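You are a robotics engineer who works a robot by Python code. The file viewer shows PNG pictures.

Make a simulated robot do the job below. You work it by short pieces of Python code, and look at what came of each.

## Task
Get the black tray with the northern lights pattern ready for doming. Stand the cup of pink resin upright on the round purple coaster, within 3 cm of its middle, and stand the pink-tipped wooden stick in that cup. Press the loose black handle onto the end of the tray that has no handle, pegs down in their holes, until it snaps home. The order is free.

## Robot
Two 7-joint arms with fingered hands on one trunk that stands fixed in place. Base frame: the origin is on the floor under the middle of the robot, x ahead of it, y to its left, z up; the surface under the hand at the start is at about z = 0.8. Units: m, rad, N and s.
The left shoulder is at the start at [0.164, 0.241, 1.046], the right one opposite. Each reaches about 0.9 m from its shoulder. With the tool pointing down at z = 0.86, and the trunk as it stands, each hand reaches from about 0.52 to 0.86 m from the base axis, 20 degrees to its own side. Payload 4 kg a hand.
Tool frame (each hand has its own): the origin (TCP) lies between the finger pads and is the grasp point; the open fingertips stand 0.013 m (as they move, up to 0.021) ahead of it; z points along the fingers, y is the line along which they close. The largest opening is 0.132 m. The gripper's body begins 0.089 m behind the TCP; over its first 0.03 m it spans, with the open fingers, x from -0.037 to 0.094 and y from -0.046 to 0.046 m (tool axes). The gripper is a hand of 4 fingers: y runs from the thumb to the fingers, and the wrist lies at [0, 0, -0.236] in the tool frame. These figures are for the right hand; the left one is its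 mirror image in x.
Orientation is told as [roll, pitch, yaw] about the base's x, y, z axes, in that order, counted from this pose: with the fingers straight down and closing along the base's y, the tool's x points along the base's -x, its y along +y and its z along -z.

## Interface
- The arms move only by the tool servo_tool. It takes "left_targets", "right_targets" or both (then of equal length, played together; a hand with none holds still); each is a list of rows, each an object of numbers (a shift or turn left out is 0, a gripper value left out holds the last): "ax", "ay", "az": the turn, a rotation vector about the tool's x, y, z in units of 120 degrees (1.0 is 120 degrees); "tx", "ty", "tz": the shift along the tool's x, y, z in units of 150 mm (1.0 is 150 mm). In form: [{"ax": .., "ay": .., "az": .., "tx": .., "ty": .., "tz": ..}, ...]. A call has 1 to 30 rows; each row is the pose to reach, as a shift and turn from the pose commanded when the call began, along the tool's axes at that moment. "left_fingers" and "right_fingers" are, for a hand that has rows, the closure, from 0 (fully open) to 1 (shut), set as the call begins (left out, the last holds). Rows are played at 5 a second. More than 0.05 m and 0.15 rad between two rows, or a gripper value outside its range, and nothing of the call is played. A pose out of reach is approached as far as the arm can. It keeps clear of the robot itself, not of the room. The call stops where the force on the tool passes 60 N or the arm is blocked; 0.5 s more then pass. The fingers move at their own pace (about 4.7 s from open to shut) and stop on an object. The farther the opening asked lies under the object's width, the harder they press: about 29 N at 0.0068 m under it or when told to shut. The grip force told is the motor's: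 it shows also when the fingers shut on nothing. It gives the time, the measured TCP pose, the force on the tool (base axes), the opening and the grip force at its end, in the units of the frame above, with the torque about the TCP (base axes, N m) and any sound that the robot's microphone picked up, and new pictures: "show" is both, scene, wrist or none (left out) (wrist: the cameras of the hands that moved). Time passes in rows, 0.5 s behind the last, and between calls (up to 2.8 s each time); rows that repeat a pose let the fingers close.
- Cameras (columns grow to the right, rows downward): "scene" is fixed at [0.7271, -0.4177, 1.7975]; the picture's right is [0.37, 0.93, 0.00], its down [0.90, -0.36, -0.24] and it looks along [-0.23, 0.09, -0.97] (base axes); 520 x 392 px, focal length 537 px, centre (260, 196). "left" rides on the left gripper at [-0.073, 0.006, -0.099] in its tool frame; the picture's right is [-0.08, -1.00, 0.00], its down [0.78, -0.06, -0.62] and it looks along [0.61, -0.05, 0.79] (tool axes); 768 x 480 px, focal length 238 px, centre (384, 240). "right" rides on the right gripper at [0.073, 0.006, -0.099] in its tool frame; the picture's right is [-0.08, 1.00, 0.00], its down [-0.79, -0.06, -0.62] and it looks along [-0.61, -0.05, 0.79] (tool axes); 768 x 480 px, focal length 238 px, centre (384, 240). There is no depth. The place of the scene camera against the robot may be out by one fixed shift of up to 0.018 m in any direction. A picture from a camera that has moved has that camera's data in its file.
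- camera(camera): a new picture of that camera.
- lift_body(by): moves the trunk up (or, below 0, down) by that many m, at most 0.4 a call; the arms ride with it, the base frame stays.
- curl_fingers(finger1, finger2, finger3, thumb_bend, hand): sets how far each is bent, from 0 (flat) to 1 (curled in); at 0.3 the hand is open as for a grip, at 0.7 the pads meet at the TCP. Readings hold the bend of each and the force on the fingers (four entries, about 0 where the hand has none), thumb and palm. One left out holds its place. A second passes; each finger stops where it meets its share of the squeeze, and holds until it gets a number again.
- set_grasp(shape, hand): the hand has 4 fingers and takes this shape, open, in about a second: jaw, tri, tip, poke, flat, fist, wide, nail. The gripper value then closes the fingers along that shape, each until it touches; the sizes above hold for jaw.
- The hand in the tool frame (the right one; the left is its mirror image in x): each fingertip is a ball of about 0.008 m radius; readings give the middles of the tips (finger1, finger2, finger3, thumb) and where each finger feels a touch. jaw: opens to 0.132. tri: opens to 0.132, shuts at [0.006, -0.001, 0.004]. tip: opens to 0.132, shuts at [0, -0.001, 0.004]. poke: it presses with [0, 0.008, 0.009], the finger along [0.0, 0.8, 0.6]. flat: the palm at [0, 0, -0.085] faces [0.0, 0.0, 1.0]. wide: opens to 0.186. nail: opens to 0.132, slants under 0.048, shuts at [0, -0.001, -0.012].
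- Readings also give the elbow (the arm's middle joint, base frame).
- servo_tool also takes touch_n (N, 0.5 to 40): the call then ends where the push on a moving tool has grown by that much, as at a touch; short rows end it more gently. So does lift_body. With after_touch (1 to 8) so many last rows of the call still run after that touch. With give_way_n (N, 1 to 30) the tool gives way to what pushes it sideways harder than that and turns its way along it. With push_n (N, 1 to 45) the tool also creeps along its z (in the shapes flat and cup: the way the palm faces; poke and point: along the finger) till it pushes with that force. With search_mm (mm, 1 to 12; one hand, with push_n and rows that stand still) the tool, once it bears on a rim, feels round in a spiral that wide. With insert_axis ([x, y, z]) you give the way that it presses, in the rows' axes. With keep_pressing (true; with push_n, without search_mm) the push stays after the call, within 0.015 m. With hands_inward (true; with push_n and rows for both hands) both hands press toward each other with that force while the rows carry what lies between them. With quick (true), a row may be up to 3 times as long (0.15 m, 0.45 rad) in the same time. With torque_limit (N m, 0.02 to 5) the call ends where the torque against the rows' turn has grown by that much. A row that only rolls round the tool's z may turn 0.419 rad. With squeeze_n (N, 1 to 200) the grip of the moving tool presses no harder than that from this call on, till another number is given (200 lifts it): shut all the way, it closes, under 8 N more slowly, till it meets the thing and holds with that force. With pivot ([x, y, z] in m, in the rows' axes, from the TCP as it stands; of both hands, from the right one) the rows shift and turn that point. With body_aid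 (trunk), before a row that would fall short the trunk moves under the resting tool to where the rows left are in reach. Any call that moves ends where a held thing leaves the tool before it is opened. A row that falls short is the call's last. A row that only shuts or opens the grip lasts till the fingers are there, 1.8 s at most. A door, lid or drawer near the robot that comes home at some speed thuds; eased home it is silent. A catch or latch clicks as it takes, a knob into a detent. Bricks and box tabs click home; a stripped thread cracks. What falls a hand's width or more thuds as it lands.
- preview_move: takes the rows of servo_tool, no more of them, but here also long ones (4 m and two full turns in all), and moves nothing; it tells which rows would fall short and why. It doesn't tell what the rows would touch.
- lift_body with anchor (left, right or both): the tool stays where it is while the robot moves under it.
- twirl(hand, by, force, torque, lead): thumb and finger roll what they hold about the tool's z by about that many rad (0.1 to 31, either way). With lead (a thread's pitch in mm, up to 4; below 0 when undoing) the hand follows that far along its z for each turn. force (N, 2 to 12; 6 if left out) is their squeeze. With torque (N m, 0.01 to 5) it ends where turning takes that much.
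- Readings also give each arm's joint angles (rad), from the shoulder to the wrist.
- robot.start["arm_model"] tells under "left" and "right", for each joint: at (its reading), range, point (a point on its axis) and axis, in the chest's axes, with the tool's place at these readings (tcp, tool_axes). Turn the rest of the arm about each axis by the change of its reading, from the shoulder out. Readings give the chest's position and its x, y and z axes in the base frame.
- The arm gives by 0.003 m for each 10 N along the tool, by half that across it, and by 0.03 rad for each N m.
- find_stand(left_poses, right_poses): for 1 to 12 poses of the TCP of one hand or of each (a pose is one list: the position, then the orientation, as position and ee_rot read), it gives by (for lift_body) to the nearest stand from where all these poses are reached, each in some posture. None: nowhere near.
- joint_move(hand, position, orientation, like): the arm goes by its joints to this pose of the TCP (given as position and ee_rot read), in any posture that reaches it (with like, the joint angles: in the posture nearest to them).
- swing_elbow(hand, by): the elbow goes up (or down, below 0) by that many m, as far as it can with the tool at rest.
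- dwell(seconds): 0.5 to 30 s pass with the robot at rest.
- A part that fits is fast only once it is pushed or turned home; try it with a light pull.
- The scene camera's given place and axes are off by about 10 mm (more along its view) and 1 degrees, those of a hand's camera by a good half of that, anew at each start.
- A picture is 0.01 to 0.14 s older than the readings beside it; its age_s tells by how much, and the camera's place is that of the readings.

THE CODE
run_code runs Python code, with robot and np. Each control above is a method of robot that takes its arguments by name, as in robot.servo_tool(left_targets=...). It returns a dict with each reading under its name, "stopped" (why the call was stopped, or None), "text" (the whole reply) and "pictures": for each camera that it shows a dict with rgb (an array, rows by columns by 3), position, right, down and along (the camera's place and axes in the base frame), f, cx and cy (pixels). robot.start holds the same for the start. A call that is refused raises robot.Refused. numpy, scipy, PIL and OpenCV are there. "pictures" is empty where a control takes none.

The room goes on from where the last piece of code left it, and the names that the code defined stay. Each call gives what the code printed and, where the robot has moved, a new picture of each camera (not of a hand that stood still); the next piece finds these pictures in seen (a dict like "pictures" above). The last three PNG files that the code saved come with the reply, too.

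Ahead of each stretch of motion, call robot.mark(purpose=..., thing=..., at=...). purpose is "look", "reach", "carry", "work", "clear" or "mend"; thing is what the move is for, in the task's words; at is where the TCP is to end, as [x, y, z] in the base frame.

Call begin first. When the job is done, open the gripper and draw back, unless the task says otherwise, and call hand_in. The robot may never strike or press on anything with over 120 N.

Request:
begin()

```text
The code runs in /workdir/runs/start0.
clock: 0.0
left_position: [0.4529, -0.076, 1.1234]
left_ee_rot: [-0.003, 0.0, 0.002]
left_contact_force: [-0.9, -0.2, -0.3]
left_moment: [-0.02, 0.01, 0.01]
left_gripper_width: 0.1318
left_grip_force: 0.1
left_shape: jaw
left_bend: [0.3, 0.3, 0.3, 0.3]
left_finger forces: [0.0, 0.0, 0.0, 0.1, 0.0, 0.1]
left_fingertips: [[-0.0228, 0.0742, 0.0051], [-0.0003, 0.0742, 0.0056], [0.0224, 0.0741, 0.0049], [0.0002, -0.0765, 0.004]]
left_joint angles: [2.77, 0.056, 1.684, 1.468, 2.297, 1.763, -0.044]
left_elbow: [0.4174, 0.231, 1.2795]
right_position: [0.3367, -0.5127, 1.0899]
right_ee_rot: [0.0, 0.0, 0.0]
right_contact_force: [-0.3, 0.3, -0.4]
right_moment: [0.01, 0.0, -0.01]
right_gripper_width: 0.1319
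right_grip_force: 0.0
right_shape: jaw
right_bend: [0.3, 0.3, 0.3, 0.3]
right_finger forces: [0.0, 0.0, 0.0, 0.0, 0.1, 0.0]
right_fingertips: [[0.0243, 0.0737, 0.0048], [-0.0002, 0.0738, 0.0052], [-0.0231, 0.0736, 0.0054], [-0.0003, -0.0744, 0.0046]]
right_joint angles: [2.923, -0.215, -1.698, 1.93, -2.492, 1.532, -0.185]
right_elbow: [0.3756, -0.1992, 1.313]
trunk travel left (down, up): [-0.067, 0.284]
chest position: [0.1463, 0.0003, 1.0551]
chest axes: [[0.8938, 0.0002, -0.4485], [-0.0002, 1.0, 0.0], [0.4485, 0.0001, 0.8938]]
at 0 s; pictures: scene, right, left
```

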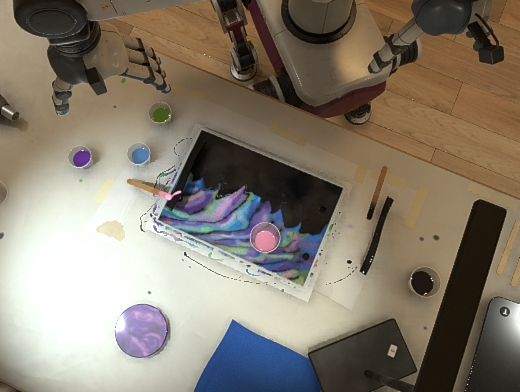

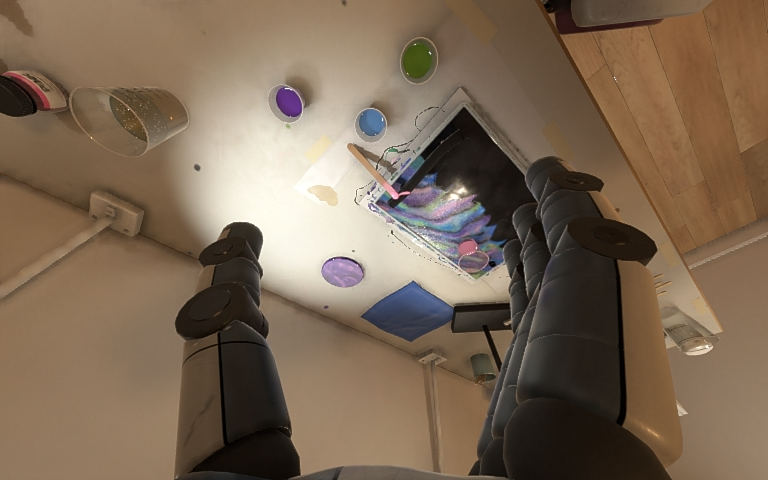

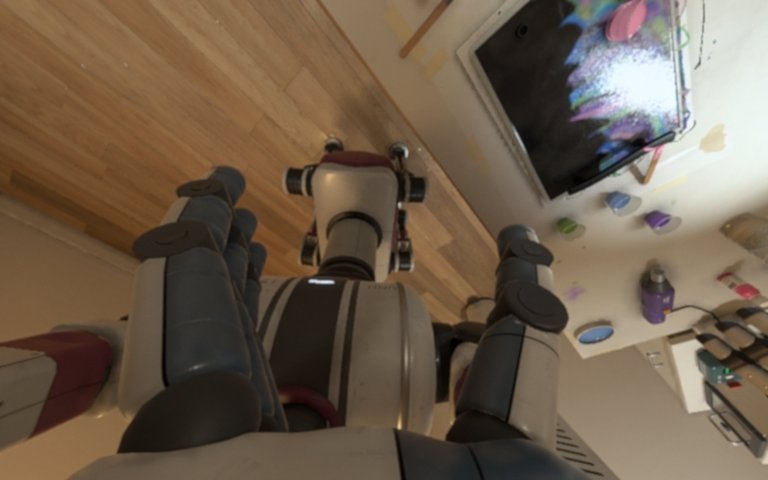

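```python
from PIL import Image
import cv2, os
print(os.getcwd())
S=robot.start
print(S.keys())
for k,p in S['pictures'].items():
    print(k,{a:(np.round(b,4).tolist() if a!='rgb' else b.shape) for a,b in p.items()})
print(S['arm_model'])
P0=S['pictures']
def crop(p,box,s,name):
    im=Image.fromarray(p['rgb'].astype(np.uint8)).crop(box)
    im=im.resize((int(im.width*s),int(im.height*s)),Image.BICUBIC); im.save(name)
crop(P0['scene'],(0,0,520,392),3,'a.png')
crop(P0['scene'],(110,100,410,320),5,'b.png')
crop(P0['right'],(250,20,550,300),4,'c.png')
```

```text
/workdir/runs/start0
dict_keys(['stopped', 'text', 'clock', 'left_position', 'left_ee_rot', 'left_contact_force', 'left_moment', 'left_gripper_width', 'left_grip_force', 'left_shape', 'left_bend', 'left_finger forces', 'left_fingertips', 'left_joint angles', 'left_elbow', 'right_position', 'right_ee_rot', 'right_contact_force', 'right_moment', 'right_gripper_width', 'right_grip_force', 'right_shape', 'right_bend', 'right_finger forces', 'right_fingertips', 'right_joint angles', 'right_elbow', 'trunk travel left (down, up)', 'chest position', 'chest axes', 'pictures', 'arm_model'])
scene {'position': [0.7271, -0.4177, 1.7975], 'right': [0.3682, 0.9298, 0.0], 'down': [0.9018, -0.3571, -0.2434], 'along': [-0.2263, 0.0896, -0.9699], 'f': 537.0, 'cx': 260.0, 'cy': 196.0, 'age_s': 0.109, 'rgb': (392, 520, 3)}
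right {'position': [0.2634, -0.5063, 1.1898], 'right': [0.0788, 0.9969, 0.0003], 'down': [0.7857, -0.0624, 0.6154], 'along': [0.6136, -0.0483, -0.7881], 'f': 238.2, 'cx': 384.0, 'cy': 240.0, 'age_s': 0.116, 'rgb': (480, 768, 3)}
left {'position': [0.5287, -0.0688, 1.2214], 'right': [0.0785, -0.9969, 0.0015], 'down': [-0.7843, -0.0608, 0.6174], 'along': [-0.6154, -0.0496, -0.7867], 'f': 238.2, 'cx': 384.0, 'cy': 240.0, 'age_s': 0.134, 'rgb': (480, 768, 3)}
{'left': {'at': [2.76914, 0.05637, 1.68477, 1.46747, 2.29703, 1.76226, -0.04276], 'range': [[-1.15192, 2.96706], [-0.40143, 2.56563], [-2.56563, 2.56563], [0.03491, 2.51327], [-2.86234, 2.86234], [-2.00713, 2.00713], [-3.00197, 3.00197]], 'point': [[0.02, 0.1702, 0.0], [0.02, 0.2412, 0.0], [0.0574, 0.247, 0.0957], [0.1421, 0.2304, 0.322], [0.1486, 0.1357, 0.369], [0.1383, -0.0756, 0.4097], [0.163, -0.0756, 0.3606]], 'axis': [[0.0, -1.0, 0.0], [-0.9314, 0.0, 0.364], [-0.3634, -0.0564, -0.9299], [0.9277, -0.1136, -0.3556], [0.0477, 0.9808, -0.189], [0.8929, 0.043, 0.4481], [-0.4485, 0.0, 0.8938]], 'slides': [False, False, False, False, False, False, False], 'tcp': [0.2443, -0.0756, 0.1985], 'tool_axes': [[-0.8938, -0.0002, -0.4485], [-0.0001, 1.0, -0.0001], [0.4485, 0.0, -0.8938]]}, 'right': {'at': [2.92395, -0.2145, -1.6989, 1.92999, -2.4925, 1.53292, -0.18535], 'range': [[-1.15192, 2.96706], [-0.40143, 2.56563], [-2.56563, 2.56563], [0.03491, 2.51327], [-2.86234, 2.86234], [-2.00713, 2.00713], [-3.00197, 3.00197]], 'point': [[0.02, -0.1702, 0.0], [0.02, -0.2412, 0.0], [0.0417, -0.2193, 0.0982], [0.09, -0.1976, 0.3345], [0.0801, -0.3015, 0.3524], [0.0481, -0.513, 0.3273], [0.0728, -0.513, 0.2781]], 'axis': [[0.0, -1.0, 0.0], [0.9764, 0.0, -0.2159], [0.2109, 0.2129, 0.954], [0.9743, -0.1249, -0.1875], [-0.1483, -0.9821, -0.1165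], [0.8787, -0.1849, 0.4402], [0.4478, -0.0002, -0.8941]], 'slides': [False, False, False, False, False, False, False], 'tcp': [0.154, -0.5131, 0.116], 'tool_axes': [[-0.8941, 0.0006, -0.4478], [0.0006, 1.0, 0.0001], [0.4478, -0.0002, -0.8941]]}}
at 0 s; pictures: a.png, b.png, c.png
```

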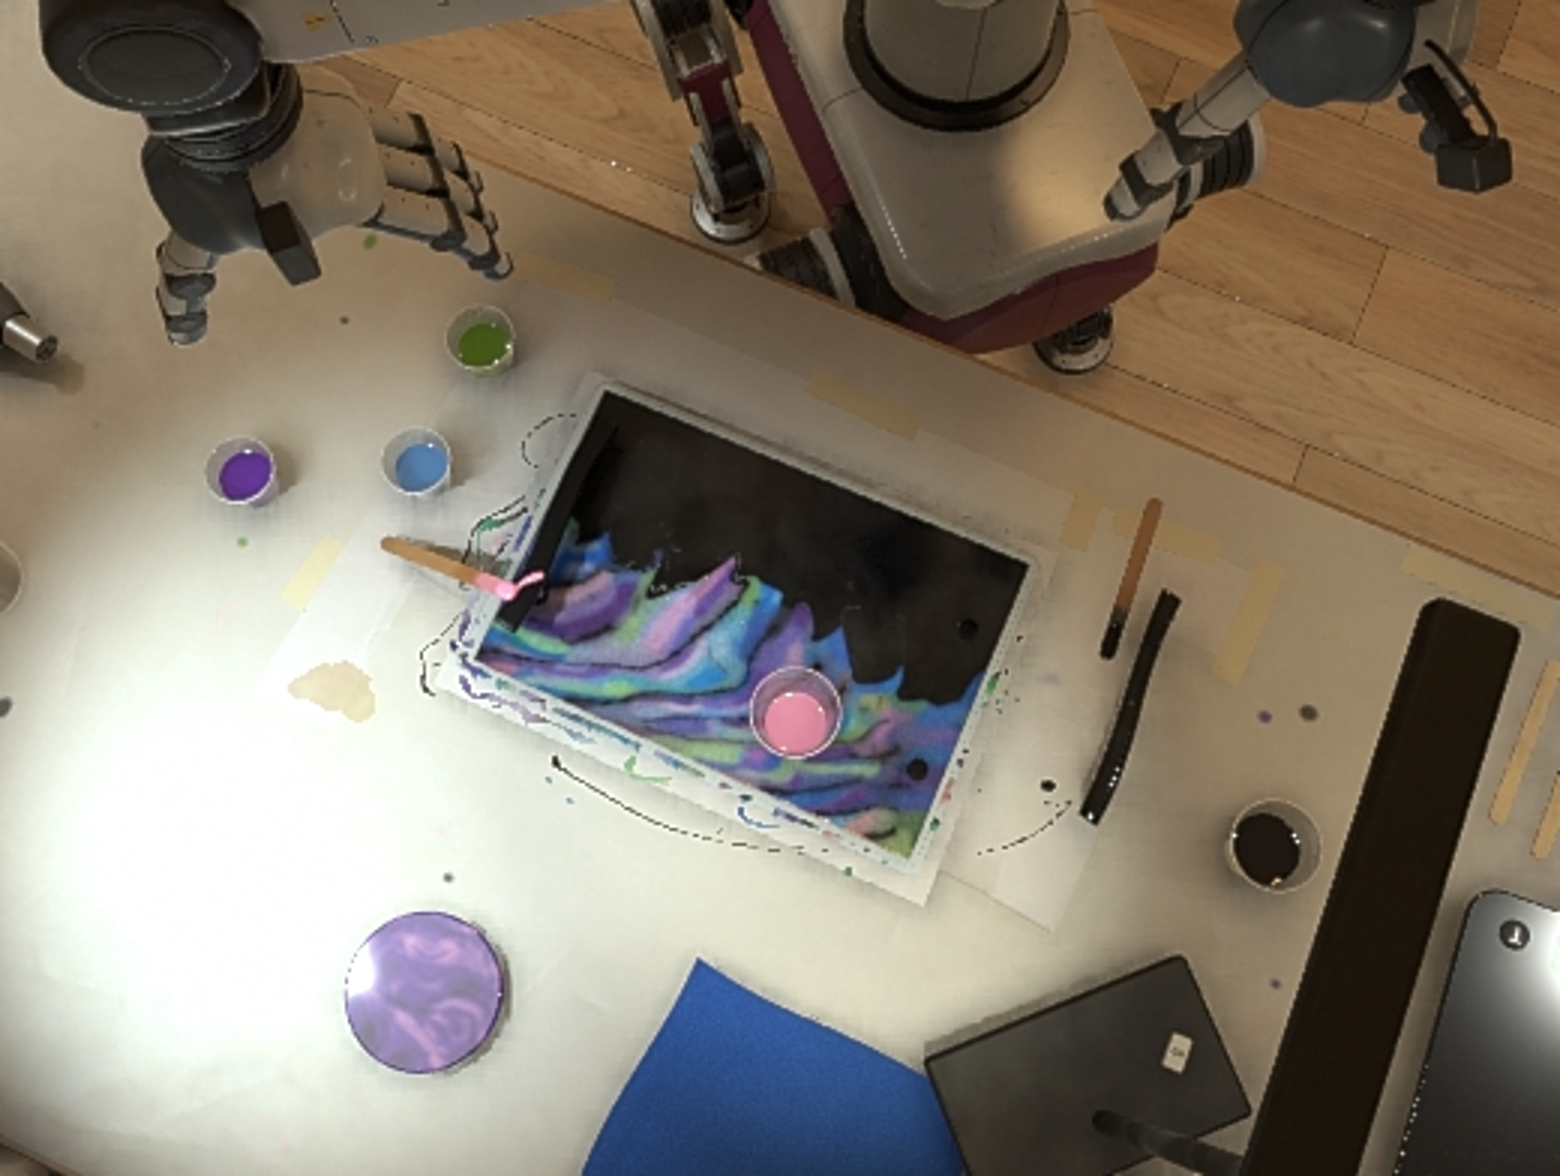

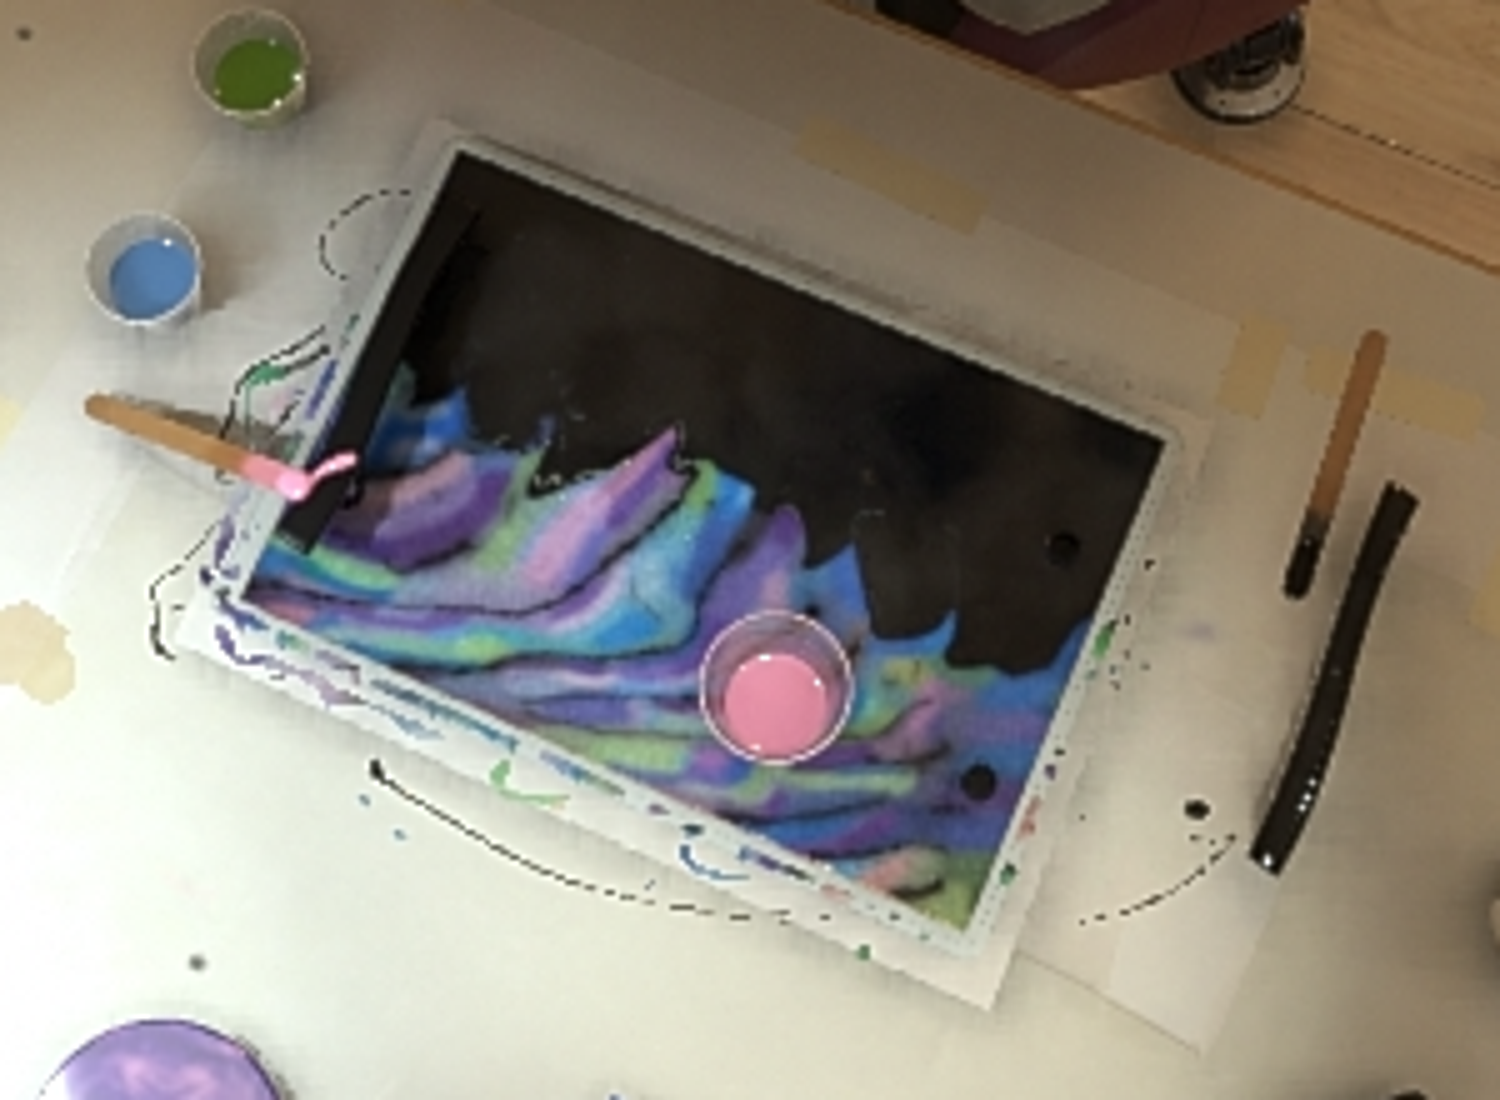

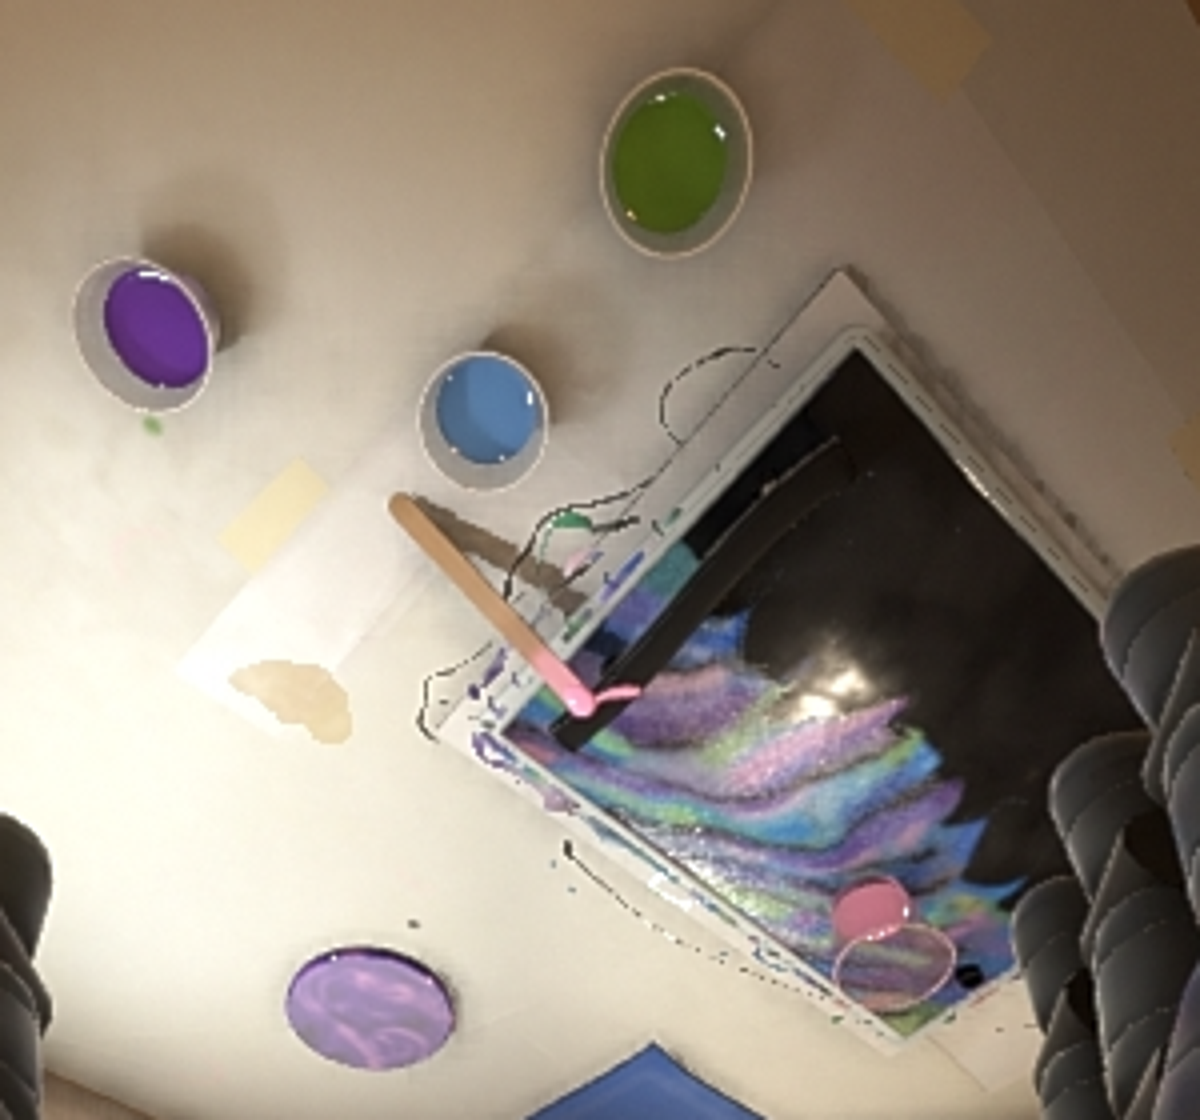

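```python
def ray(p,u,v):
    d=np.array(p['along'])+np.array(p['right'])*(u-p['cx'])/p['f']+np.array(p['down'])*(v-p['cy'])/p['f']
    return np.array(p['position'],float),d/np.linalg.norm(d)
def onz(p,u,v,z):
    o,d=ray(p,u,v); return o+d*(z-o[2])/d[2]
def proj(p,X):
    d=np.array(X)-np.array(p['position']); z=d@np.array(p['along'])
    return np.array([p['cx']+p['f']*(d@np.array(p['right']))/z,p['cy']+p['f']*(d@np.array(p['down']))/z]).T
def tri(*obs):
    A=np.zeros((3,3));b=np.zeros(3);R=[]
    for p,u,v in obs:
        o,d=ray(p,u,v);M=np.eye(3)-np.outer(d,d);A+=M;b+=M@o;R.append((o,M))
    X=np.linalg.solve(A,b)
    return X,[float(np.linalg.norm(M@(X-o))) for o,M in R]
np.set_printoptions(precision=4,suppress=True)
def avgcam(name,n=8):
    ps=[robot.camera(camera=name)['pictures'][name] for _ in range(n)]
    p=dict(ps[0]); p['rgb']=np.mean([q['rgb'].astype(float) for q in ps],0)
    return p
A0={k:avgcam(k) for k in ['scene','left','right']}
def crop(p,box,s,name,g=1.0):
    a=np.clip(255*(np.asarray(p['rgb'],float)/255)**g,0,255)
    im=Image.fromarray(a.astype(np.uint8)).crop(box)
    im=im.resize((int(im.width*s),int(im.height*s)),Image.BICUBIC); im.save(name)
crop(A0['scene'],(290,160,410,300),9,'a.png',0.55)
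crop(A0['left'],(440,0,740,250),4.5,'b.png',0.7)
crop(A0['right'],(330,80,530,290),6,'c.png',0.6)
print(robot.camera(camera='scene')['text'])
```

```text
taken
at 0 s; pictures: a.png, b.png, c.png
```

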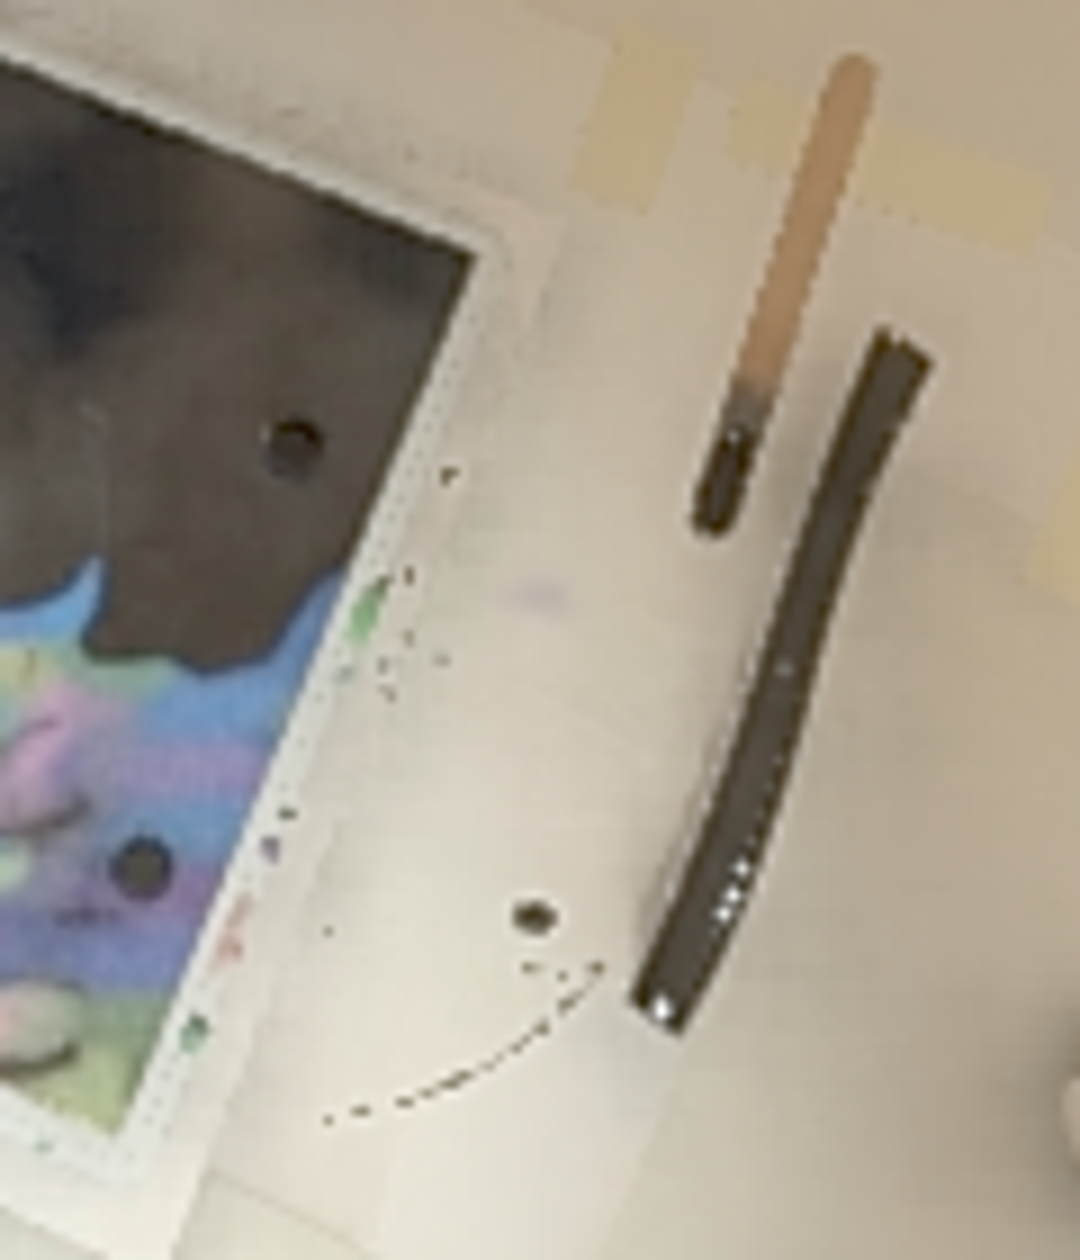

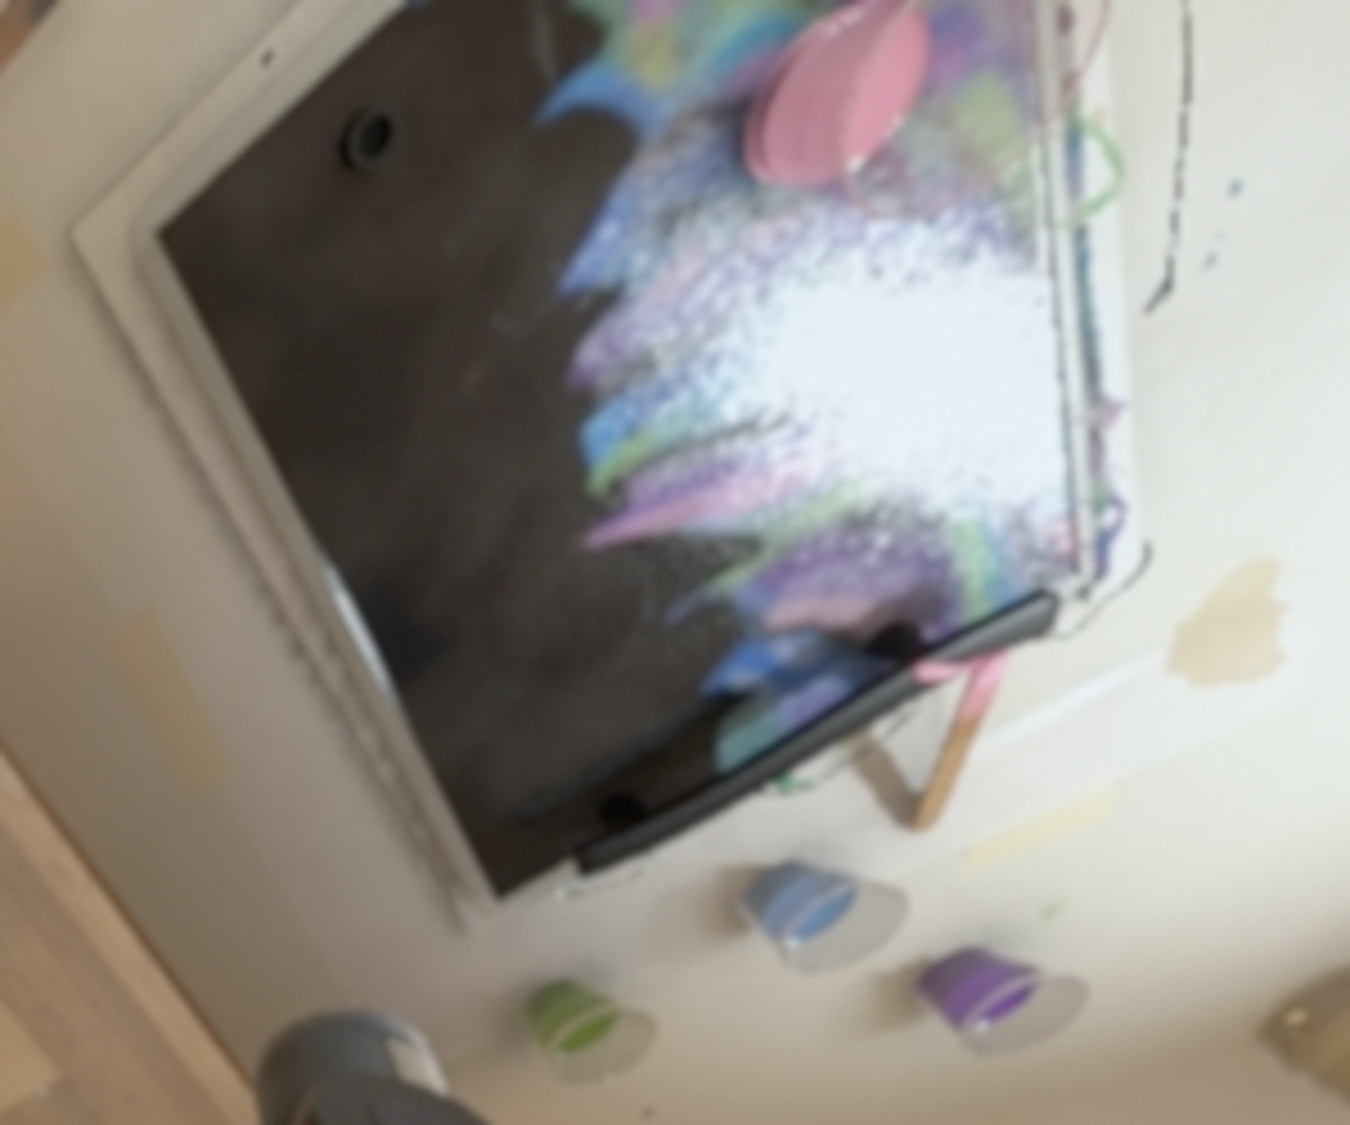

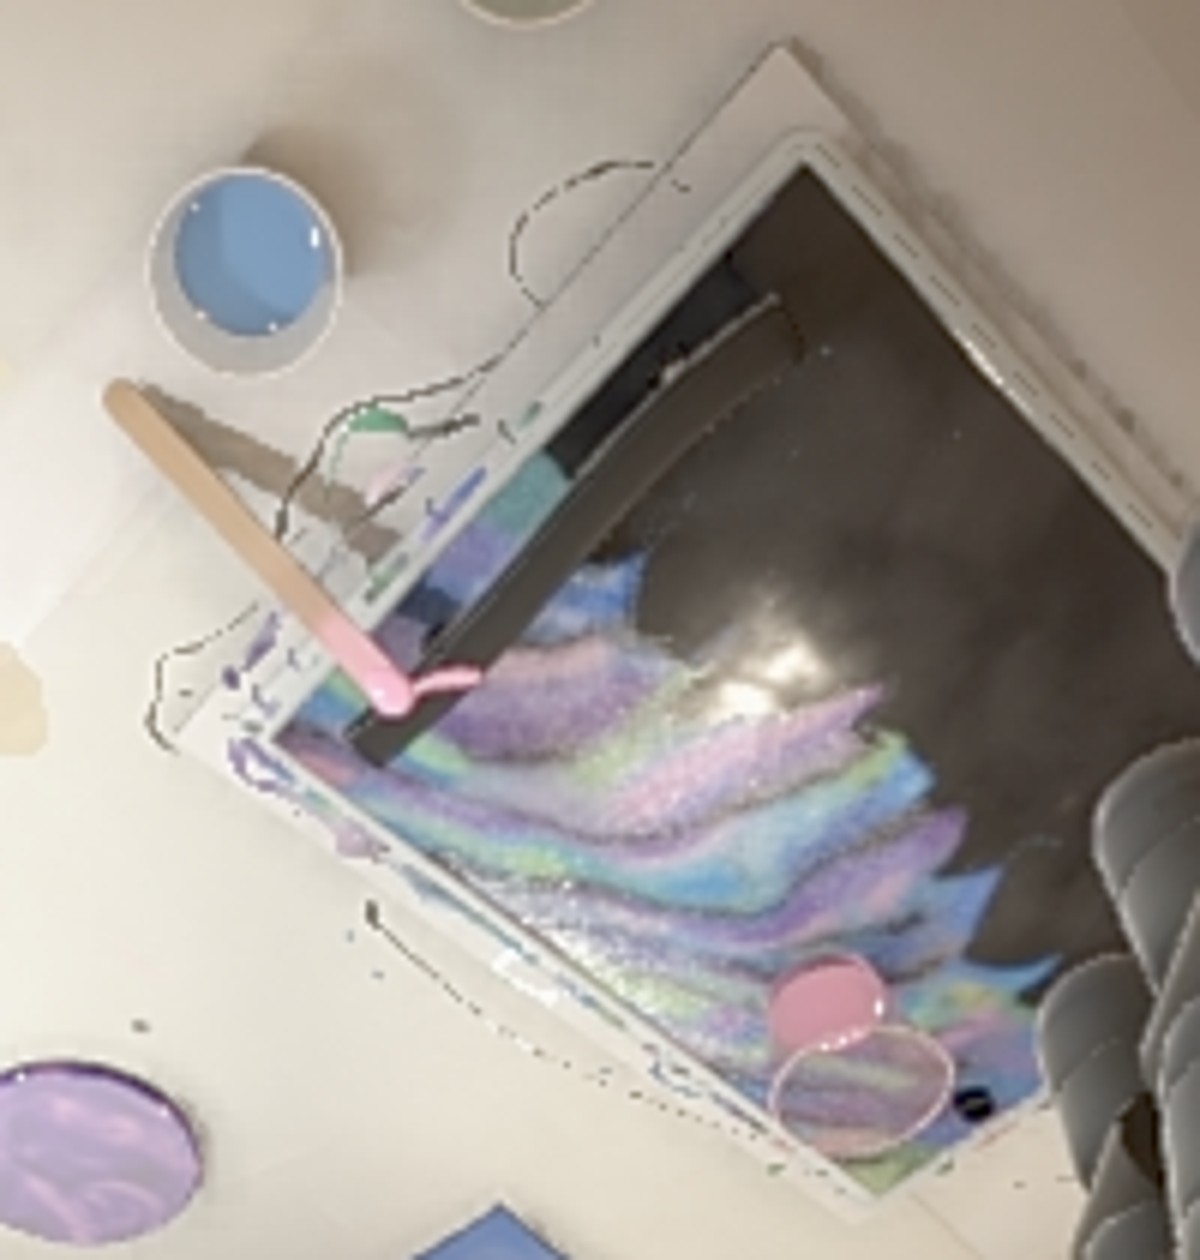

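```python
sb=lambda x,y:(110+x/5,100+y/5)
rc=lambda x,y:(330+x/6,80+y/6)
lb=lambda x,y:(440+x/4.5,y/4.5)
sa=lambda x,y:(x/3,y/3)
r4=lambda x,y:(250+x/4,20+y/4)
obs0={
'C1':dict(scene=sb(460,152),right=rc(805,163),left=lb(497,900)),
'C2':dict(scene=sb(1167,441),left=lb(157,235)),
'C3':dict(scene=sb(243,598),right=rc(272,740),left=lb(1080,570)),
'C4':dict(scene=sb(965,932),right=rc(878,1195)),
'H1':dict(scene=(322.7,209.5),left=lb(375,133)),
'H2':dict(scene=(305.7,256.4),right=rc(973,1105)),
'Send':dict(scene=sb(88,403),right=rc(112,385),left=lb(920,826)),
'Stip':dict(scene=sb(305,490),right=rc(402,712)),
'drip':dict(scene=sb(353,459),right=rc(480,678),left=lb(918,668)),
'gdot':dict(scene=sa(242,542),right=r4(152,425),left=lb(1050,910)),
'dot':dict(scene=sa(448,877),right=r4(413,924)),
'line':dict(scene=sb(375,768),right=rc(371,910),left=lb(1152,305)),
'peak':dict(scene=sb(676,427),right=rc(885,686),left=lb(583,546)),
'peak2':dict(scene=sb(953,612),right=rc(1060,957),left=lb(538,122)),
'blue':dict(scene=sb(145,268),right=rc(246,272),left=lb(843,925)),
'green':dict(scene=sb(251,67),right=r4(677,162),left=lb(603,1043)),
'purple':dict(scene=sa(241,471),right=r4(144,334),left=lb(1027,1013)),
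'coaster':dict(scene=sa(424,992),right=r4(370,1010)),
'cuprim':dict(scene=sb(776,687),right=rc(863,1092)),
'cupliq':dict(scene=sb(778,708),left=lb(885,85)),
'dot2':dict(scene=sa(345,320),right=(344.5,3),left=lb(648,1112)),
}
for k,o in obs0.items():
    X,e=tri(*[(A0[c],*uv) for c,uv in o.items()])
    s=''
    if 'left' in o and 'right' in o:
        X2,e2=tri(*[(A0[c],*o[c]) for c in ['left','right']]); s=(X2,np.round(e2,4))
    print(k,X,np.round(e,4),s)
```

```text
C1 [ 0.334  -0.3943  0.8197] [0.0108 0.0076 0.0059] (array([ 0.3319, -0.4016,  0.8177]), array([0.0024, 0.0024]))
C2 [ 0.5424 -0.1819  0.8391] [0.0042 0.0042] 
C3 [ 0.4719 -0.5296  0.8221] [0.0107 0.009  0.0051] (array([ 0.4728, -0.5392,  0.8166]), array([0.0023, 0.0023]))
C4 [ 0.685  -0.3218  0.8145] [0.0054 0.0054] 
H1 [ 0.5668 -0.2333  0.8404] [0.003 0.003] 
H2 [ 0.6371 -0.2963  0.8169] [0.0053 0.0053] 
Send [ 0.3734 -0.5613  0.8095] [0.0108 0.0093 0.0052] (array([ 0.3725, -0.5716,  0.8032]), array([0.0027, 0.0027]))
Stip [ 0.4488 -0.4911  0.8433] [0.0087 0.0087] 
drip [ 0.4435 -0.4718  0.8465] [0.0098 0.0077 0.0044] (array([ 0.4431, -0.4794,  0.8433]), array([0.0017, 0.0017]))
gdot [ 0.3413 -0.6439  0.8132] [0.0106 0.0103 0.0054] (array([ 0.3396, -0.6581,  0.8035]), array([0.0028, 0.0028]))
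dot [ 0.5885 -0.5892  0.803 ] [0.0085 0.0085] 
line [ 0.5457 -0.5055  0.8066] [0.0097 0.0077 0.0038] (array([ 0.5462, -0.5133,  0.8028]), array([0.0013, 0.0013]))
peak [ 0.4685 -0.355   0.8202] [0.0093 0.0064 0.0048] (array([ 0.4673, -0.3613,  0.8183]), array([0.0014, 0.0014]))
peak2 [ 0.5723 -0.2832  0.8199] [0.0073 0.0045 0.0042] (array([ 0.5711, -0.2879,  0.8188]), array([0.0009, 0.0009]))
blue [ 0.3429 -0.5215  0.8425] [0.0117 0.0097 0.0058] (array([ 0.3412, -0.5315,  0.8374]), array([0.0031, 0.0031]))
green [ 0.279  -0.4585  0.8411] [0.0122 0.0095 0.0065] (array([ 0.2759, -0.4671,  0.8384]), array([0.0037, 0.0037]))
purple [ 0.3099 -0.624   0.8484] [0.0114 0.0112 0.0061] (array([ 0.3069, -0.6384,  0.8393]), array([0.0038, 0.0038]))
coaster [ 0.6477 -0.6234  0.8064] [0.0081 0.0081] 
cuprim [ 0.5839 -0.3559  0.8613] [0.0058 0.0058] 
cupliq [ 0.5849 -0.3529  0.8524] [0.0032 0.0032] 
dot2 [ 0.2205 -0.5379  0.8134] [0.0122 0.0107 0.0048] (array([ 0.2159, -0.5491,  0.8057]), array([0.0026, 0.0026]))
at 0 s; pictures: none, as the robot has not moved
```

```python
crop(A0['scene'],(290,170,520,392),5,'a.png',0.55)
crop(A0['right'],(400,240,768,480),4,'b.png',0.6)
for z in [0.8,0.9,1.0,1.1,1.2,1.3]:
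    a=onz(A0['scene'],490,205,z);b=onz(A0['scene'],433,392,z)
    print(z,a,b,proj(A0['right'],a),proj(A0['right'],b), np.linalg.norm(onz(A0['scene'],474,203,z)-onz(A0['scene'],507,210,z)))
for uv in [(308,352),(394,319),(416,371),(366,373),(415,390)]:
    print(uv,onz(A0['scene'],*uv,0.82),proj(A0['right'],onz(A0['scene'],*uv,0.82)))
```

```text
0.8 [0.6723 0.0758 0.8   ] [ 0.9358 -0.1739  0.8   ] [659.2283 260.2634] [514.0737 330.5963] 0.06297153944614065
0.9 [0.6778 0.0263 0.9   ] [ 0.9148 -0.1983  0.9   ] [677.7599 299.4407] [523.1679 362.0735] 0.05665860316081328
1.0 [ 0.6833 -0.0232  1.    ] [ 0.8939 -0.2228  1.    ] [703.3443 353.5279] [535.4095 404.4448] 0.05034566687548596
1.1 [ 0.6888 -0.0726  1.1   ] [ 0.873  -0.2472  1.1   ] [740.9534 433.0365] [552.7744 464.5492] 0.044032730590158504
1.2 [ 0.6943 -0.1221  1.2   ] [ 0.8521 -0.2716  1.2   ] [801.6694 561.3949] [579.3301 556.4653] 0.03771979430483114
1.3 [ 0.6998 -0.1716  1.3   ] [ 0.8312 -0.2961  1.3   ] [916.2299 803.5845] [624.9991 714.5373] 0.03140685801950382
(308, 352) [ 0.7915 -0.3529  0.82  ] [460.1576 309.6489]
(394, 319) [ 0.7958 -0.1891  0.82  ] [525.4692 307.5601]
(416, 371) [ 0.8897 -0.191   0.82  ] [515.1123 328.2978]
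(366, 373) [ 0.8608 -0.273   0.82  ] [486.9524 323.6945]
(415, 390) [ 0.9172 -0.2061  0.82  ] [507.1725 333.9318]
at 0 s; pictures: a.png, b.png
```

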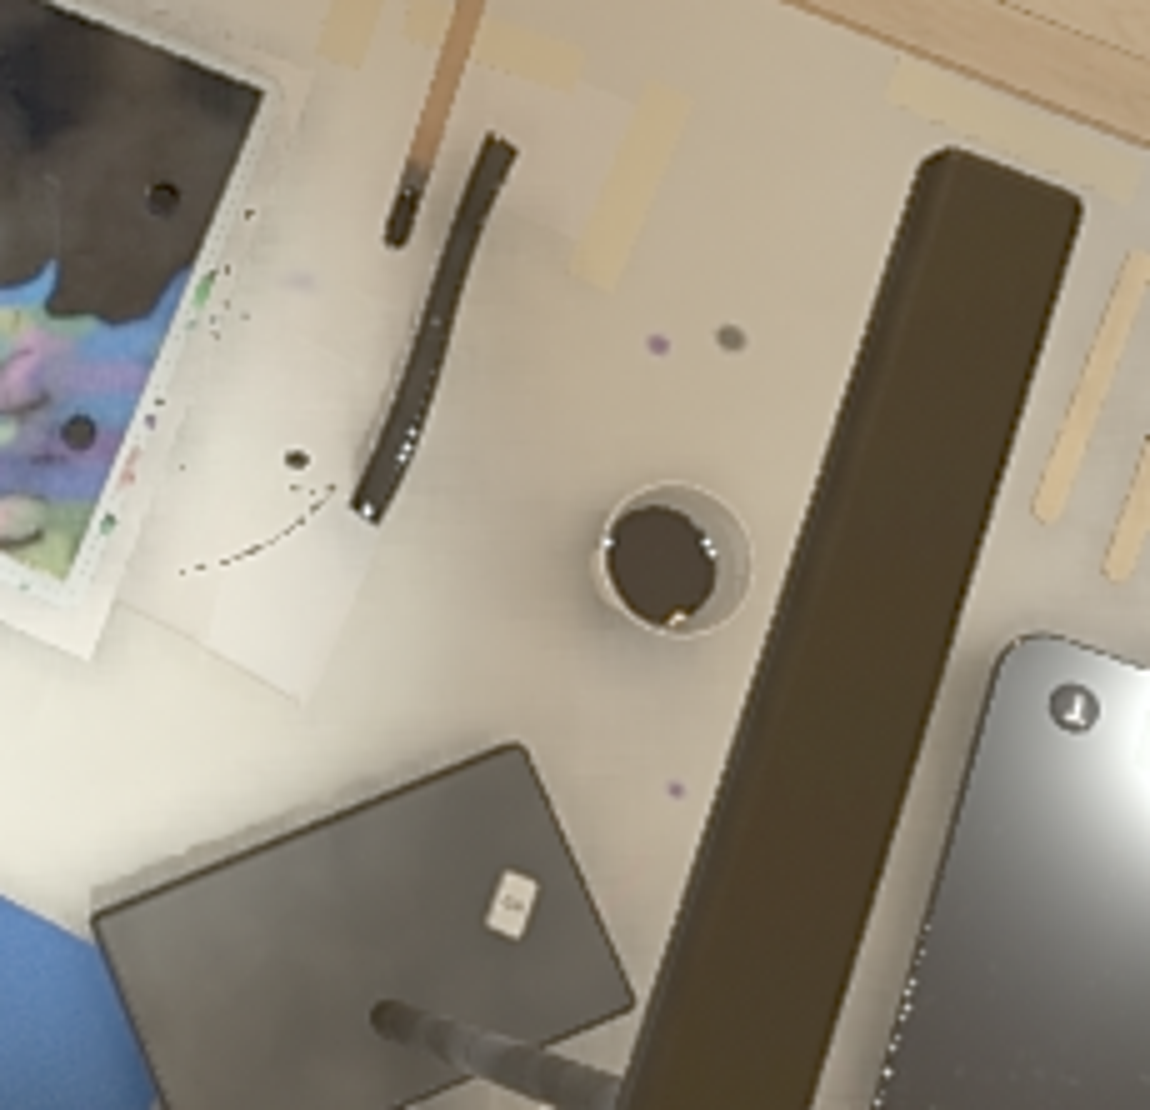

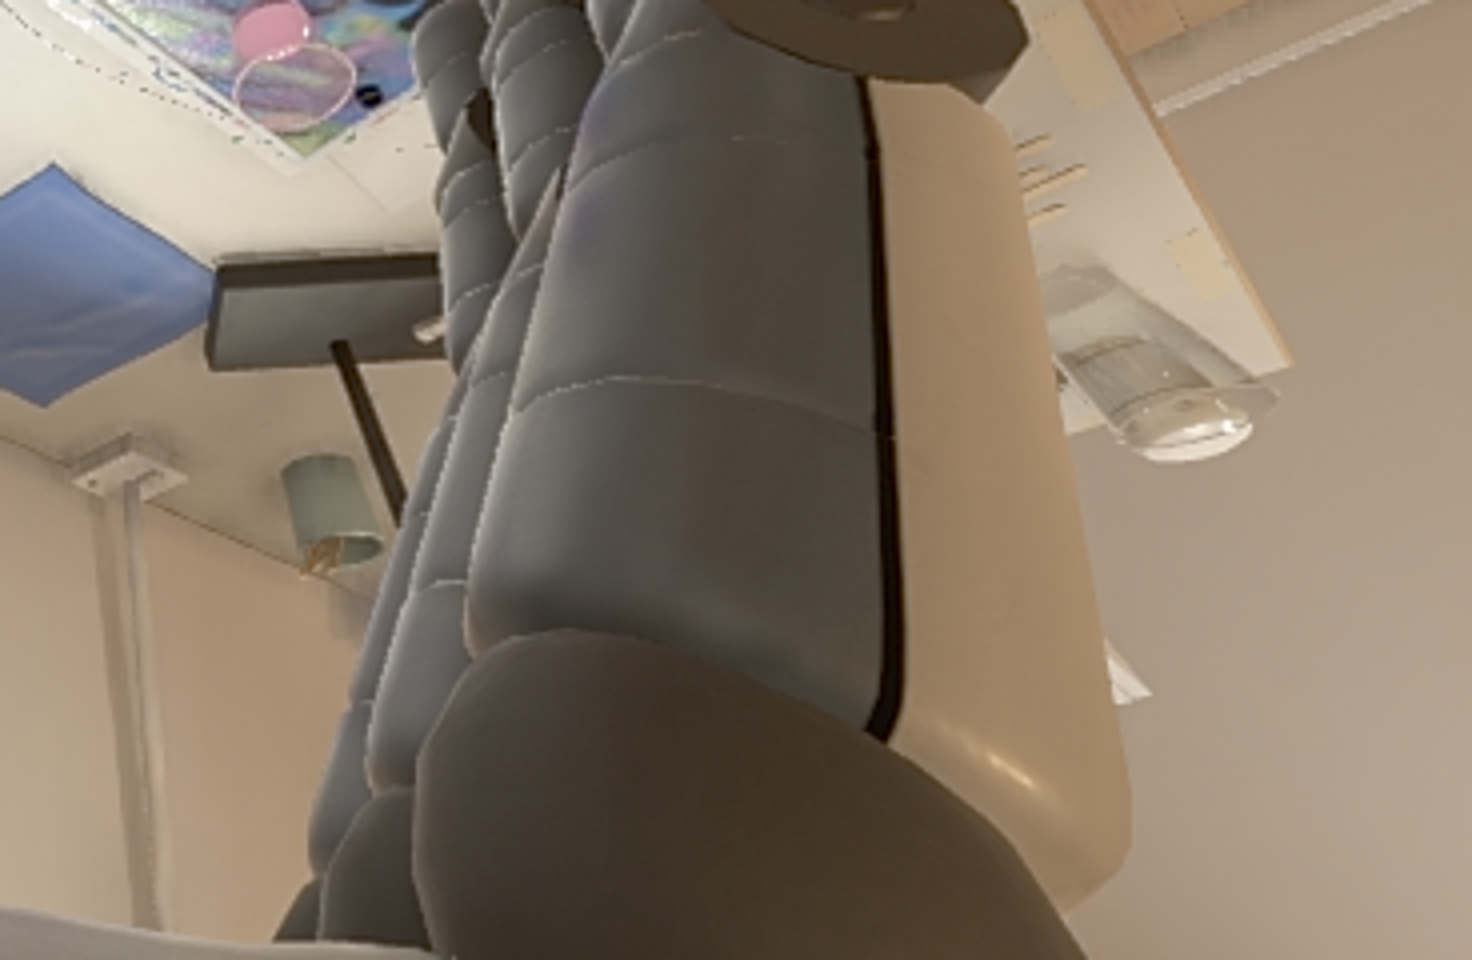

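```python
from scipy.spatial.transform import Rotation as Rot, Slerp
from scipy.optimize import least_squares
R0=np.diag([-1.,1,-1])
def Rof(e): return Rot.from_euler('xyz',e).as_matrix()@R0
def eof(R): return Rot.from_matrix(R@R0).as_euler('xyz')
def corr(p,c):
    M=np.array([p['right'],p['down'],p['along']],float).T
    U,_,V=np.linalg.svd(M);M=U@V
    M2=M@Rot.from_rotvec(c[3:]).as_matrix()
    q=dict(p);q['position']=np.array(p['position'])+M@c[:3];q['right'],q['down'],q['along']=M2.T
    return q
PICS={'scene':('scene',A0['scene']),'left':('left',A0['left']),'right':('right',A0['right'])}
OBS={k:{c:(*uv,0.6) for c,uv in o.items()} for k,o in obs0.items()}
for k in ['blue','green','purple','coaster','cuprim','cupliq','Send','Stip','drip']:
    OBS[k]={c:(u,v,1.5) for c,(u,v,s) in OBS[k].items()}
PL={k:'tray' for k in ['C1','C2','C3','C4','peak','peak2']}; PL.update({k:'table' for k in ['gdot','dot','line','dot2']})
CAL={c:np.zeros(6) for c in ['scene','left','right']}; ZP={'table':0.8,'tray':0.816}
from scipy.sparse import lil_matrix
def BA(verbose=True,ztab_sig=0.01):
    global CAL,ZP,PTS
    names=[k for k in OBS if len(OBS[k])>=2]
    X0=[tri(*[(corr(PICS[n][1],CAL[PICS[n][0]]),u,v) for n,(u,v,s) in OBS[k].items()])[0] for k in names]
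    cams=['scene','left','right']
    x0=np.r_[np.concatenate([CAL[c] for c in cams]),ZP['table'],ZP['tray'],np.ravel(X0)]
    byp={n:[(i,*OBS[k][n]) for i,k in enumerate(names) if n in OBS[k]] for n in PICS}
    byp={n:np.array(v) for n,v in byp.items() if len(v)}
    pli=np.array([(i,0 if PL[k]=='table' else 1) for i,k in enumerate(names) if k in PL])
    sig=np.r_[[.012,.012,.015],[.012]*3,[.004,.004,.005],[.008]*3,[.004,.004,.005],[.008]*3]
    def f(x):
        X=x[20:].reshape(-1,3);r=[x[:18]/sig,[(x[18]-0.8)/ztab_sig]]
        r.append((X[pli[:,0],2]-x[18+pli[:,1]])/0.0004)
        for n,a in byp.items():
            j=cams.index(PICS[n][0]);q=corr(PICS[n][1],x[6*j:6*j+6])
            r.append(((proj(q,X[a[:,0].astype(int)])-a[:,1:3])/a[:,3:4]).ravel())
        return np.concatenate(r)
    s=least_squares(f,x0,loss='soft_l1',x_scale='jac')
    x=s.x;CAL={c:x[6*j:6*j+6] for j,c in enumerate(cams)};ZP={'table':x[18],'tray':x[19]}
    PTS=dict(zip(names,x[20:].reshape(-1,3)))
    if verbose:
        sd=np.sqrt(np.diag(np.linalg.inv(s.jac.T@s.jac)))
        print(CAL,ZP,'rms',np.sqrt(np.mean(s.fun**2)),'sd right',sd[12:20])
    return s
s=BA()
for k,v in PTS.items(): print(k,v)
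def C(n): return corr(PICS[n][1],CAL[PICS[n][0]])
sc=C('scene')
print('handle',onz(sc,390.6,198.6,0.83),onz(sc,363,273,0.83))
z=PTS['cuprim'][2];print('cup dia',np.linalg.norm(onz(sc,*sb(700,687),z)-onz(sc,*sb(853,687),z)))
print('coaster dia',np.linalg.norm(onz(sc,*sa(345,992),.806)-onz(sc,*sa(503,992),.806)))

LAST=robot.start
CMD={'p':np.array(S['right_position'],float),'R':Rof(S['right_ee_rot'])}
def torows(poses):
    rows=[]
    for p,R in poses:
        t=CMD['R'].T@(p-CMD['p'])/0.15; a=Rot.from_matrix(CMD['R'].T@R).as_rotvec()/np.radians(120)
        rows.append(dict(tx=float(t[0]),ty=float(t[1]),tz=float(t[2]),ax=float(a[0]),ay=float(a[1]),az=float(a[2])))
    return rows
def bez(ctrl,t):
    c=[np.array(x,float) for x in ctrl]
    while len(c)>1: c=[a*(1-t)+b*t for a,b in zip(c[:-1],c[1:])]
    return c[0]
def path(ctrl,R1=None,step=0.04,rstep=0.12,nmin=3,rwin=(0,1),p0=None,Ra=None):
    p0=CMD['p'] if p0 is None else p0; Ra=CMD['R'] if Ra is None else Ra
    R1=Ra if R1 is None else R1
    ts=np.linspace(0,1,400);P=np.array([bez([p0]+list(ctrl),t) for t in ts])
    L=np.r_[0,np.cumsum(np.linalg.norm(np.diff(P,axis=0),axis=1))]+ts*1e-9
    rv=Rot.from_matrix(Ra.T@R1).as_rotvec()
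    for n in range(nmin,61):
        t=np.arange(0,n+1)/n; e=0.7*(0.5-0.5*np.cos(np.pi*t))+0.3*t
        pp=np.array([np.interp(e*L[-1],L,P[:,i]) for i in range(3)]).T
        w=np.clip((e-rwin[0])/(rwin[1]-rwin[0]),0,1)
        if np.max(np.linalg.norm(np.diff(pp,axis=0),axis=1))<=step and np.max(np.diff(w))*np.linalg.norm(rv)<=rstep: break
    return [(pp[i],Ra@Rot.from_rotvec(rv*w[i]).as_matrix()) for i in range(1,n+1)]
def brief(r):
    print({k:r[k] for k in r if k.startswith('right_') or k in('stopped','clock','sound')})
def play(poses,fingers=None,**kw):
    global LAST
    if fingers is not None: kw['right_fingers']=fingers
    r=robot.servo_tool(right_targets=torows(poses),**kw);LAST=r
    if r['stopped'] is None and 'push_n' not in kw: CMD['p'],CMD['R']=np.array(poses[-1][0]),poses[-1][1]
    else: CMD['p'],CMD['R']=np.array(r['right_position']),Rof(r['right_ee_rot'])
    print('\n'.join(l for l in r['text'].split('\n') if not l.startswith('left_')))
    return r
def prev(poses): print(robot.preview_move(right_targets=torows(poses))['text'])
Ry=lambda d:Rof([0,0,np.radians(d)])
cup=PTS['cuprim'];co=PTS['coaster']
prev([(np.r_[cup[:2],0.93],Ry(50)),(np.r_[cup[:2],0.855],Ry(50)),(np.r_[cup[:2],0.90],Ry(50)),(np.r_[co[:2],0.89],Ry(50)),(np.r_[co[:2],0.84],Ry(50)),(np.r_[co[:2],0.92],Ry(50)),(np.array([0.40,-0.55,0.9]),Ry(43)),(np.array([0.40,-0.55,0.815]),Ry(43))])
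```

```text
{'scene': array([-0.0052, -0.0002, -0.0115, -0.0041, -0.0095, -0.0099]), 'left': array([ 0.0001,  0.0013, -0.    ,  0.0037, -0.0081,  0.0011]), 'right': array([ 0.0008, -0.0002,  0.0032,  0.0009, -0.0025, -0.0017])} {'table': np.float64(0.8004103425931256), 'tray': np.float64(0.8150841169875965)} rms 0.3131039573906838 sd right [0.0038 0.0034 0.0042 0.0056 0.0058 0.0058 0.0055 0.0052]
C1 [ 0.3314 -0.4009  0.815 ]
C2 [ 0.5389 -0.1884  0.8151]
C3 [ 0.4716 -0.5382  0.8151]
C4 [ 0.6834 -0.3296  0.8151]
H1 [ 0.565  -0.2416  0.82  ]
H2 [ 0.6347 -0.3048  0.8182]
Send [ 0.3716 -0.5709  0.8006]
Stip [ 0.4482 -0.5     0.8463]
drip [ 0.442  -0.4791  0.841 ]
gdot [ 0.3386 -0.657   0.8004]
dot [ 0.5909 -0.5984  0.8004]
line [ 0.5454 -0.513   0.8004]
peak [ 0.4668 -0.3613  0.8151]
peak2 [ 0.5713 -0.2885  0.8151]
blue [ 0.3404 -0.5303  0.8351]
green [ 0.2749 -0.4659  0.8342]
purple [ 0.306  -0.637   0.8364]
coaster [ 0.6517 -0.6331  0.8018]
cuprim [ 0.5816 -0.3645  0.8631]
cupliq [ 0.5833 -0.3655  0.8342]
dot2 [ 0.2147 -0.5485  0.8004]
handle [ 0.5921 -0.1171  0.83  ] [ 0.7008 -0.2207  0.83  ]
cup dia 0.05446011467967795
coaster dia 0.0956731098374069
right hand would fall short: row 1, 2, 3, 4 (row 1: the arm would meet the robot's body; short by 0.265 m and 0.716 rad; another posture of the arm reaches the last pose; with body_aid the robot looks for a place from which the rows are in reach)
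right fingertips at the last pose, as now bent (base frame): [[0.332, -0.512, 0.81], [0.349, -0.496, 0.81], [0.366, -0.481, 0.81], [0.45, -0.605, 0.811]]
at 0 s; pictures: scene
```

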